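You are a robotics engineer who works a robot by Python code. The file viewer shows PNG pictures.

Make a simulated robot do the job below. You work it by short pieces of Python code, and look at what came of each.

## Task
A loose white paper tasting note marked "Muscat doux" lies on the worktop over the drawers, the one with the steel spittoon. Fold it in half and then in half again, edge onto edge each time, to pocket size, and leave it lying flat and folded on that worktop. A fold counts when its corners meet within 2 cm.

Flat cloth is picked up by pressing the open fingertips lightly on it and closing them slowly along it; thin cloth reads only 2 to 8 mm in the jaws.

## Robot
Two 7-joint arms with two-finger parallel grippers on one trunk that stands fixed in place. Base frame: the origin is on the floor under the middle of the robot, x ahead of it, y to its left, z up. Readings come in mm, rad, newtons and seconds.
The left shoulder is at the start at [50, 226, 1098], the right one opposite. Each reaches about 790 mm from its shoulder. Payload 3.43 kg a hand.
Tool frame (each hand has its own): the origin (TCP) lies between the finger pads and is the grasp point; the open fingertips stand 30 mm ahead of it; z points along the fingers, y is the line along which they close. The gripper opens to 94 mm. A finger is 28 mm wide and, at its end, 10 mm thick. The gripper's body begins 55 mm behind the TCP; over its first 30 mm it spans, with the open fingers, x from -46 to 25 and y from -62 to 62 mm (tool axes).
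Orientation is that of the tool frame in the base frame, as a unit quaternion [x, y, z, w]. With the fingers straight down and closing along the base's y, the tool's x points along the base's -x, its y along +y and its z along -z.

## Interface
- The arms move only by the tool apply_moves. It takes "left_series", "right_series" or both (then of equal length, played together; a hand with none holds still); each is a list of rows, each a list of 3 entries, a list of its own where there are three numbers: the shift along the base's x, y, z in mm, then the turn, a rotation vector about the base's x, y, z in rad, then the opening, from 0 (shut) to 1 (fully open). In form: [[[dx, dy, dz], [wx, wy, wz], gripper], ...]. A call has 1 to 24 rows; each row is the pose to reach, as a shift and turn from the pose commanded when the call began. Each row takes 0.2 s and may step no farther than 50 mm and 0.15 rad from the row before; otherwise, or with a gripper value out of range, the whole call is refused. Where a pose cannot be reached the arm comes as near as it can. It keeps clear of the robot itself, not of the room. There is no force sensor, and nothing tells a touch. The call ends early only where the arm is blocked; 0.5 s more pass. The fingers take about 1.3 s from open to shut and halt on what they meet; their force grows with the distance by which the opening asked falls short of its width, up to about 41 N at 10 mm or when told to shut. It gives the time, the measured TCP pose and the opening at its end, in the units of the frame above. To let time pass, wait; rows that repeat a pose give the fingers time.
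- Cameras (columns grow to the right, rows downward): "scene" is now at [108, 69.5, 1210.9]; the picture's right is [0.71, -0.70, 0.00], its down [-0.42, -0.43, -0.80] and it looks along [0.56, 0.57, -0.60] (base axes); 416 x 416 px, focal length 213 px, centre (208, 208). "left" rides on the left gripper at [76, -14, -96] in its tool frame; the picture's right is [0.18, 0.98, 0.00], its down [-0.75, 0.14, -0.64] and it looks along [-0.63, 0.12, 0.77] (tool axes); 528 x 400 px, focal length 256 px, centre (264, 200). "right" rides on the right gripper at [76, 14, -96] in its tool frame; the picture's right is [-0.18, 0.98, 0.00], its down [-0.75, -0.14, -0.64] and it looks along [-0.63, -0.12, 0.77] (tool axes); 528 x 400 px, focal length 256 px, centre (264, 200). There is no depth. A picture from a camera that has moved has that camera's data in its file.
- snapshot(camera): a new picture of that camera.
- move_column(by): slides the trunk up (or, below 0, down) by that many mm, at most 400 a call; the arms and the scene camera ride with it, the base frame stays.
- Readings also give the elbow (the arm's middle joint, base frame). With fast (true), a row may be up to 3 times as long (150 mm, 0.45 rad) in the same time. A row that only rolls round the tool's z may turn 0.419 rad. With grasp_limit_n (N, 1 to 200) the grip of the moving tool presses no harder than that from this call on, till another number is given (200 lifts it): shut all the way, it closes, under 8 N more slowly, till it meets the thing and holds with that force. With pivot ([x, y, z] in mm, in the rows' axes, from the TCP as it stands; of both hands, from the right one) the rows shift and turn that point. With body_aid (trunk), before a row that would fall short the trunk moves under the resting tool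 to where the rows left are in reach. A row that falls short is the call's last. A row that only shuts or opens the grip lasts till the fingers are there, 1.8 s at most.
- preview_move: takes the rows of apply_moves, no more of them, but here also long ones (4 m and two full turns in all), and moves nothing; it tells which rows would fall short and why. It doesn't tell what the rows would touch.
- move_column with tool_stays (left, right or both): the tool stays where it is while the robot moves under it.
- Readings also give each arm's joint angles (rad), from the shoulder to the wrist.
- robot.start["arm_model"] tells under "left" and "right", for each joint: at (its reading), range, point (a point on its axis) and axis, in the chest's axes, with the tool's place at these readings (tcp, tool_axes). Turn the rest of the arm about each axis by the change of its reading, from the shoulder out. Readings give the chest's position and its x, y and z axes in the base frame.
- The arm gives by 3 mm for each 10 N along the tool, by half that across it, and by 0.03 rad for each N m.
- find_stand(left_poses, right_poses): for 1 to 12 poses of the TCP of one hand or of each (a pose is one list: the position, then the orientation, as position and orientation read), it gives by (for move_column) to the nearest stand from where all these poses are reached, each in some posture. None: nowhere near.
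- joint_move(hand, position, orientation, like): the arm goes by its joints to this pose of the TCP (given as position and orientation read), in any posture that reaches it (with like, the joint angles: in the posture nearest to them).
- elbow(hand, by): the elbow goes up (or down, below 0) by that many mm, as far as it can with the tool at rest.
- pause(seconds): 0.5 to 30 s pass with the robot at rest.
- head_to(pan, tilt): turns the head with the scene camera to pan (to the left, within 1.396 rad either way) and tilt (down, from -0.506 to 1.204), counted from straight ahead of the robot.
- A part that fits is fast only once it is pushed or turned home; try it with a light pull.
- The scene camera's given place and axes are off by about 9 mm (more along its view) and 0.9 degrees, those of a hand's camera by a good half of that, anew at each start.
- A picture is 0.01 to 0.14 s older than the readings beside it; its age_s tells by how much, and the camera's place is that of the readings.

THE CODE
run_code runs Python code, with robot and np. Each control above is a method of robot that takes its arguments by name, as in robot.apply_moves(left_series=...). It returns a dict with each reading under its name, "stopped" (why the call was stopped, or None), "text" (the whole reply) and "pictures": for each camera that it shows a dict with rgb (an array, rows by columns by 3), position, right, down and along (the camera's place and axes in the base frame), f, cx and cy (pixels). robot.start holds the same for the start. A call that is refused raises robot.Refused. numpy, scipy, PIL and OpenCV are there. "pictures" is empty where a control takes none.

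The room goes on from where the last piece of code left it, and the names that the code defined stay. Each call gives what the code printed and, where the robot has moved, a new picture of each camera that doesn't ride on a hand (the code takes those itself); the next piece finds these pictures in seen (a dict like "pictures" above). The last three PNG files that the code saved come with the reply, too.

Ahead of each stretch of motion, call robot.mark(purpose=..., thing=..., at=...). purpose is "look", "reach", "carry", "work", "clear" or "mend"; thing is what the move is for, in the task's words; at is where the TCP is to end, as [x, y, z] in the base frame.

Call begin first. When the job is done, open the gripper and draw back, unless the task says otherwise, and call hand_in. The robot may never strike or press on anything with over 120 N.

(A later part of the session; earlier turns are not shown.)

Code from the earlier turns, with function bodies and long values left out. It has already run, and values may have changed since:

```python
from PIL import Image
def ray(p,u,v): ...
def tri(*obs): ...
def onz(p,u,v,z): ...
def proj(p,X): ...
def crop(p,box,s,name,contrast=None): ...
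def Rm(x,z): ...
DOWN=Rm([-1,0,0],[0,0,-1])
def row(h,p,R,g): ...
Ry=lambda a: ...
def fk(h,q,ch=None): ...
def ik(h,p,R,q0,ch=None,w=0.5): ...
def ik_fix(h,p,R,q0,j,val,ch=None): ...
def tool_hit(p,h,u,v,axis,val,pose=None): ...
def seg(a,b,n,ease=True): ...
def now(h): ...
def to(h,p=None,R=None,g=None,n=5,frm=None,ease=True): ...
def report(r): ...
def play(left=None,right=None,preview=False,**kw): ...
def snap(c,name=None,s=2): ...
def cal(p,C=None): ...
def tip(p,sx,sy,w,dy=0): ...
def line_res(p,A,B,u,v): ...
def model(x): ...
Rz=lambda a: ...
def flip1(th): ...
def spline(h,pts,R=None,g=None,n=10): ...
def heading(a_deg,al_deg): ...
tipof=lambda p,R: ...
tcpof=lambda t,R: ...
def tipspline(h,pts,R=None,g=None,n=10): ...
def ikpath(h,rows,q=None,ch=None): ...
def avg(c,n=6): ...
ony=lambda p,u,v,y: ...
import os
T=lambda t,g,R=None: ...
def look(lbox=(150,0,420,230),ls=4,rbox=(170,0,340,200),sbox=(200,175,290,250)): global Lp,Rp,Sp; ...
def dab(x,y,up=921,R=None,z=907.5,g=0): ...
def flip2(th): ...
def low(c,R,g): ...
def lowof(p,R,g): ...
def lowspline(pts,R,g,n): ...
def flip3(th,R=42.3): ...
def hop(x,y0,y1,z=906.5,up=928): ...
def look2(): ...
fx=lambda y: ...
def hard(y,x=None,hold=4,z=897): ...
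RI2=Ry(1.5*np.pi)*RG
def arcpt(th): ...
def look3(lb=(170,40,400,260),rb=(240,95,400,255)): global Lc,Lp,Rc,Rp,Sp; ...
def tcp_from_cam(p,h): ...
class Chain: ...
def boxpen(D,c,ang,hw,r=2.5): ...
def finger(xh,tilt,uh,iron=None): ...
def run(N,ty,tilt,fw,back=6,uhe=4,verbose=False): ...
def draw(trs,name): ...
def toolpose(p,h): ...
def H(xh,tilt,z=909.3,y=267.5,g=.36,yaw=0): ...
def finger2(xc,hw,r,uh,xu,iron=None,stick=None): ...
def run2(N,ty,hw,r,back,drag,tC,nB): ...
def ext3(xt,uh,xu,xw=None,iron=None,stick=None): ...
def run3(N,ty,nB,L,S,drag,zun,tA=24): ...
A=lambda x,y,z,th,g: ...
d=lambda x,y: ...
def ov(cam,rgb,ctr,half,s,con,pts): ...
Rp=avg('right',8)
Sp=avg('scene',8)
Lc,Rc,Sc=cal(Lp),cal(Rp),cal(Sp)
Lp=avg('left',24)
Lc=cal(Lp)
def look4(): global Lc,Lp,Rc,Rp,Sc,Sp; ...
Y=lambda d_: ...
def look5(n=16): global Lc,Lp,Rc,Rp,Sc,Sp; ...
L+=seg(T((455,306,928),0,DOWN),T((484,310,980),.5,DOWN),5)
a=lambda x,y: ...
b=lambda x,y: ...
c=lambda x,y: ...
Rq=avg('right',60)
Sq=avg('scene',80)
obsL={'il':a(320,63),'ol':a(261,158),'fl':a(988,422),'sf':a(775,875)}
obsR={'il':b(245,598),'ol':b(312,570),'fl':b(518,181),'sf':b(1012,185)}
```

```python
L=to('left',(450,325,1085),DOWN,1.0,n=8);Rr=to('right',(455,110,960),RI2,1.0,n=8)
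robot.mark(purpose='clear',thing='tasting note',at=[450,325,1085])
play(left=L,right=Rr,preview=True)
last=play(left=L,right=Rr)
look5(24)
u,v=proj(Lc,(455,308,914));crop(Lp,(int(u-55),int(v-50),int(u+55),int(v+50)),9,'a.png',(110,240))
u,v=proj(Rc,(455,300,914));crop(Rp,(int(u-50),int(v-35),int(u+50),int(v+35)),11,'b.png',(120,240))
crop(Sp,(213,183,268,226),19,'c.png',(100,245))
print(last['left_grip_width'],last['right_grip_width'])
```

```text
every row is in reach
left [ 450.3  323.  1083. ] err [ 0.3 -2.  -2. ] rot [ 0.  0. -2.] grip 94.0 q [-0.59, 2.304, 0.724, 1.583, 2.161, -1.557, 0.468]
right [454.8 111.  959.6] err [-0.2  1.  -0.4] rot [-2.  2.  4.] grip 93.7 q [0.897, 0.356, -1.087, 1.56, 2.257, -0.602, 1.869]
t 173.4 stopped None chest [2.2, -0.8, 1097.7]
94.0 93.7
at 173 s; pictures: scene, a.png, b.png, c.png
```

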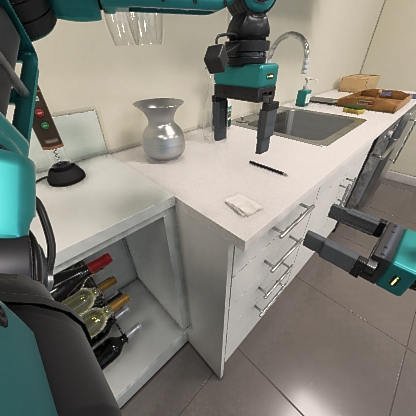

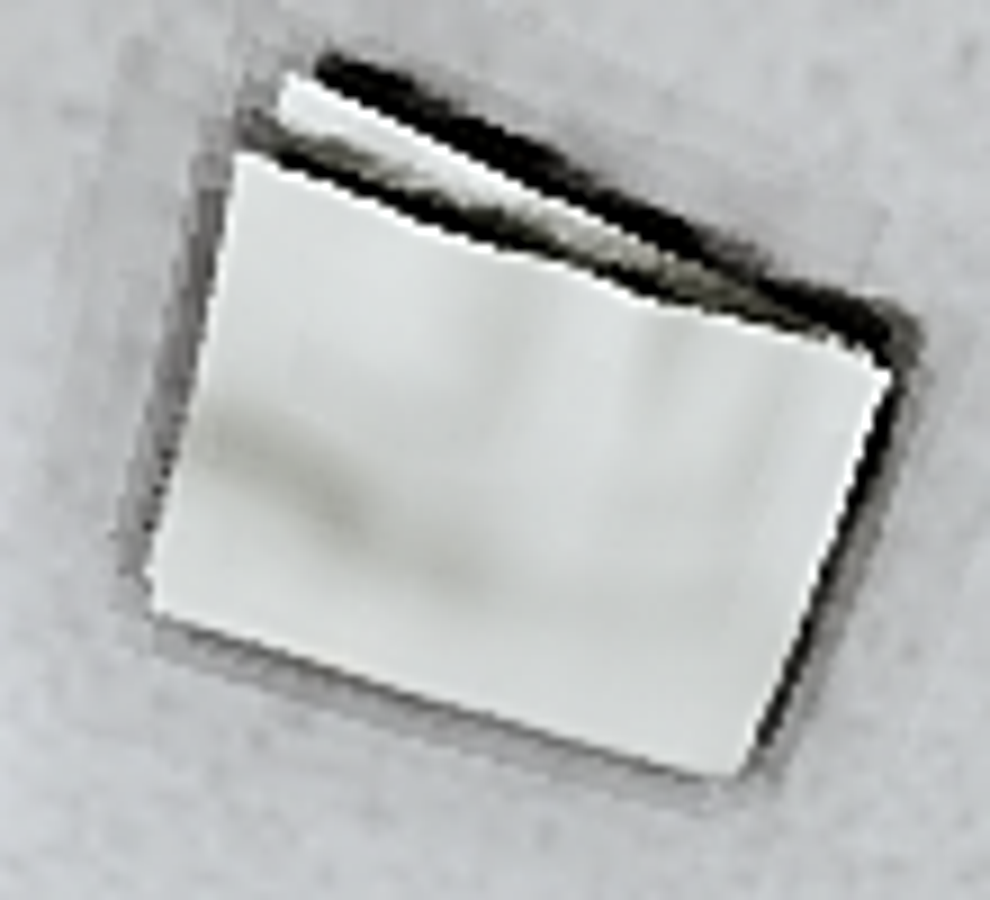

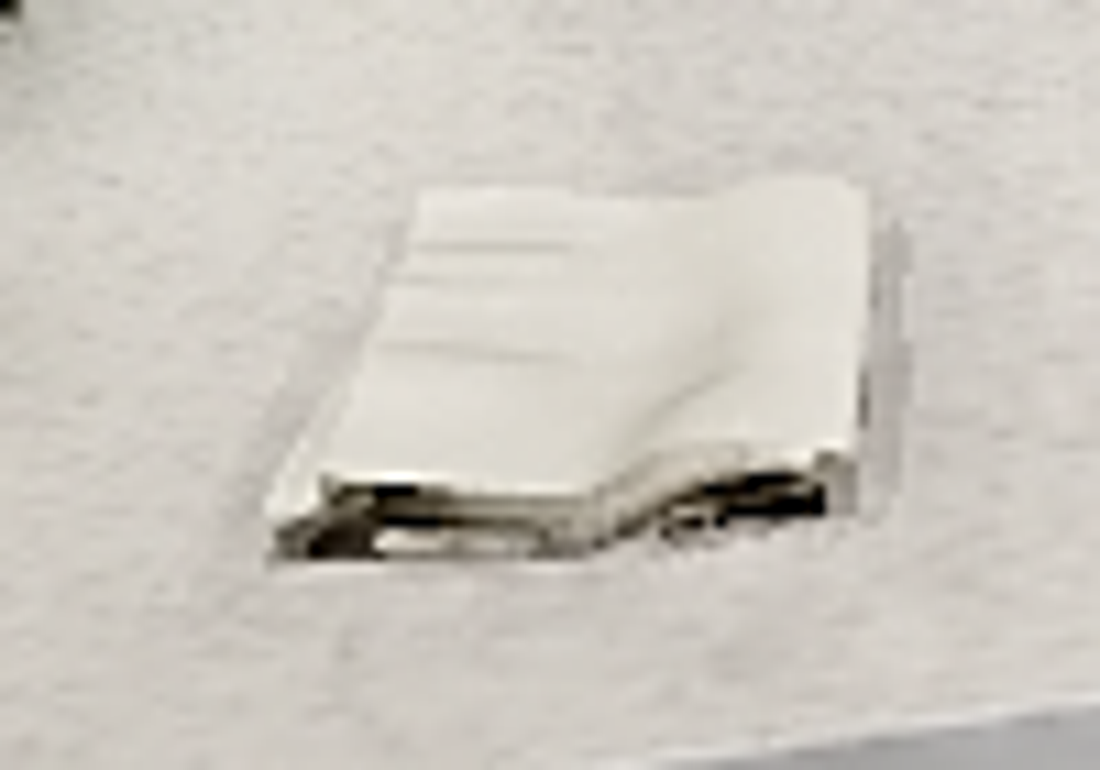

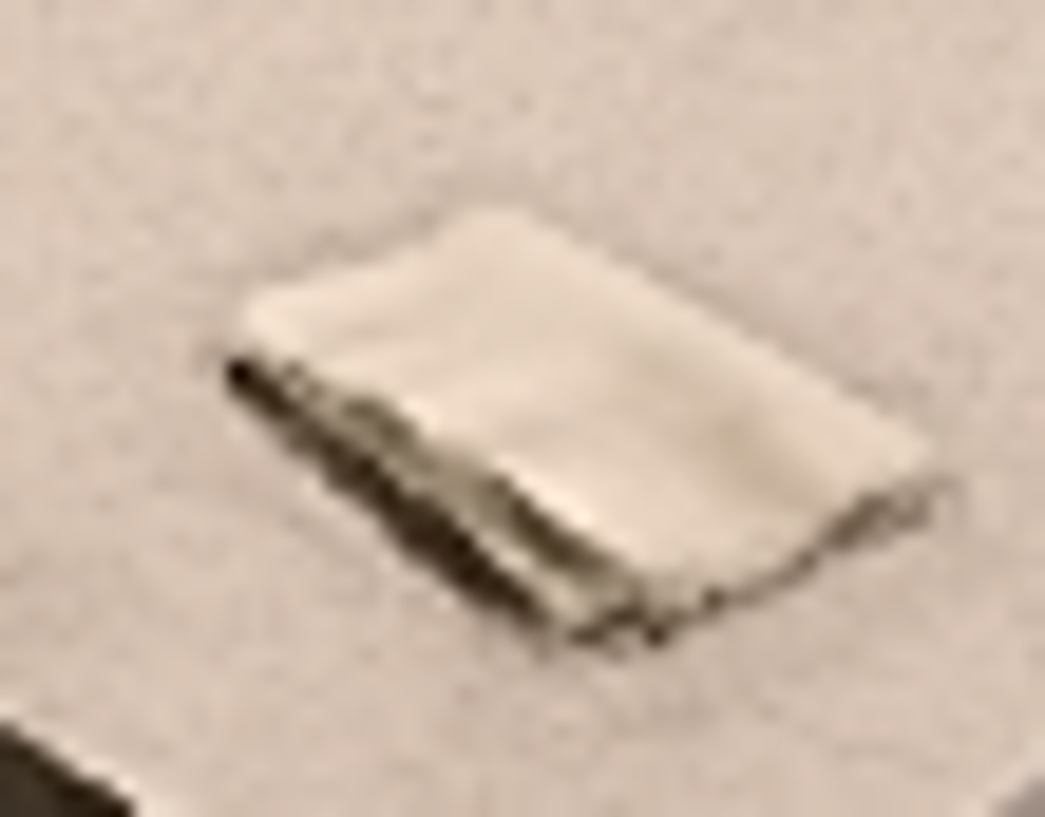

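```python
u,v=proj(Lc,(455,308,914));l0=(int(u-55),int(v-50));u,v=proj(Rc,(455,300,914));r0=(int(u-50),int(v-35))
a=lambda x,y:(l0[0]+x/9,l0[1]+y/9);b=lambda x,y:(r0[0]+x/11,r0[1]+y/11)
e=ony(Rc,*b(850,735),230.5);print('edge z seen',e.round(1))
Rs=dict(Rc);Rs['position']=Rc['position']+[0,0,909.5-e[2]]
il=tri((Lc,*a(287,73)),(Rs,*b(263,512)));ol=tri((Lc,*a(235,151)),(Rs,*b(322,476)));so=onz(Rs,*b(385,557),910.5);fl=tri((Lc,*a(893,375)),(Rs,*b(418,190)))
print(il,ol,so.round(1),fl);n=np.linalg.norm;print(n(il[0]-so),n(ol[0]-so),n(il[0]-ol[0]))
print('lens',ony(Rs,*b(725,443),270).round(1))
s0=robot.start['pictures']['scene'];print(np.round(s0['along'],2),np.round(Sp['along'],2))
W=Image.new('RGB',(1664,832));W.paste(Image.fromarray(s0['rgb'].astype(np.uint8)).resize((832,832),Image.BICUBIC),(0,0));W.paste(Image.fromarray(Sp['rgb'].astype(np.uint8)).resize((832,832),Image.BICUBIC),(832,0));W.save('a.png')
```

```text
edge z seen [478.1 230.5 909. ]
(array([423.75, 281.35, 914.19]), [1.4, 1.4]) (array([430.87, 277.09, 918.83]), [1.5, 1.5]) [437.  275.5 910.5] (array([439.55, 348.89, 919.36]), [1.4, 1.4])
14.923932355486718 10.442250685494361 9.510204317678422
lens [471.3 270.  919.2]
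[ 0.56  0.57 -0.6 ] [ 0.56  0.57 -0.6 ]
at 173 s; pictures: a.png
```

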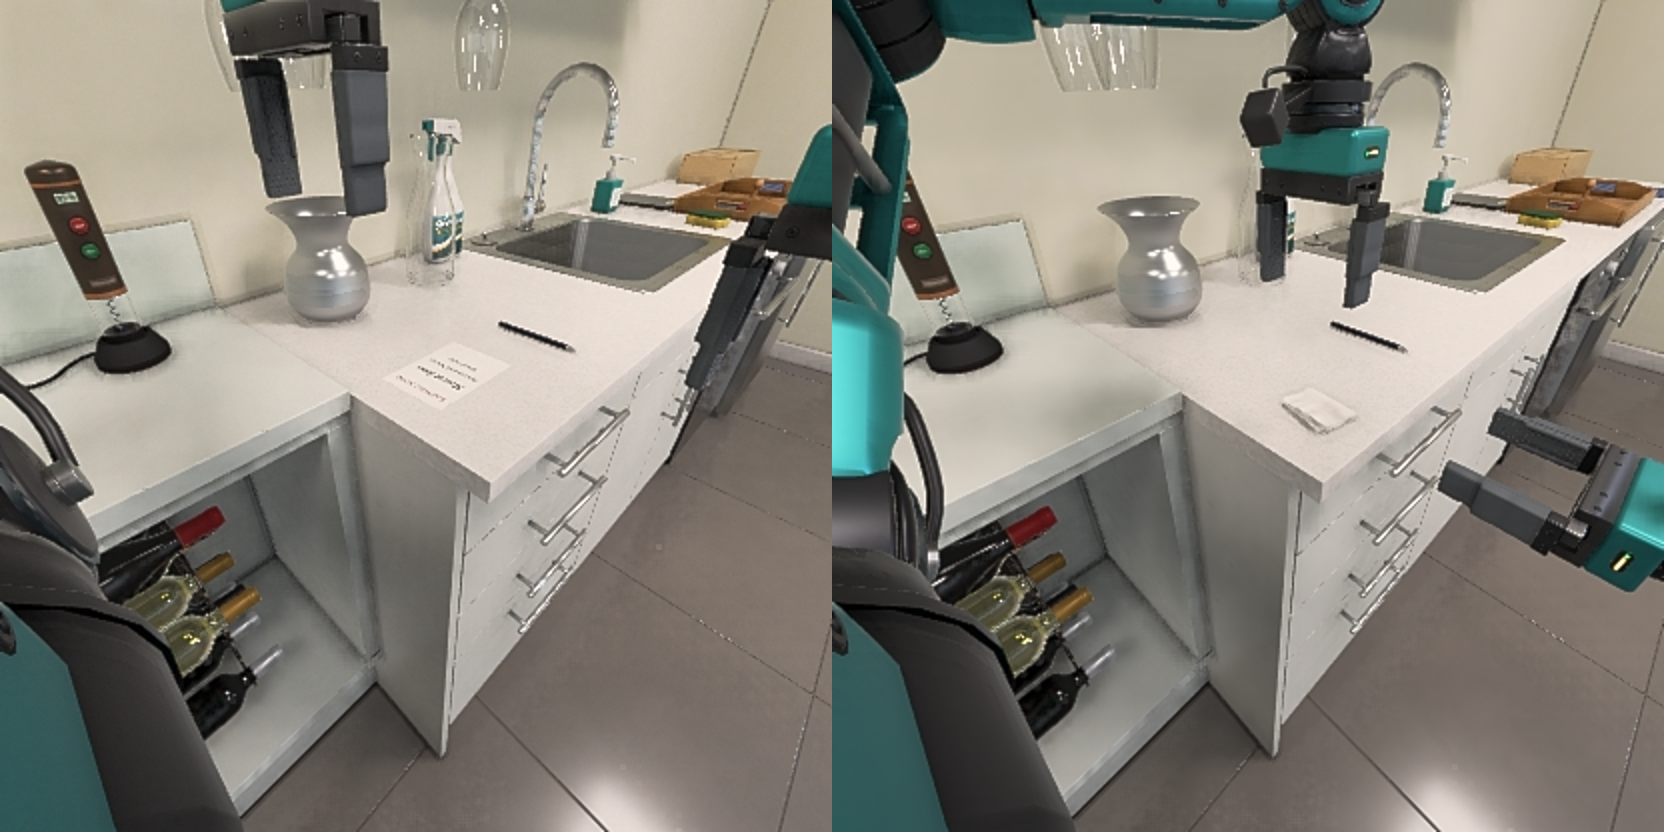

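Request:
hand_in()

```text
Handed in.
```

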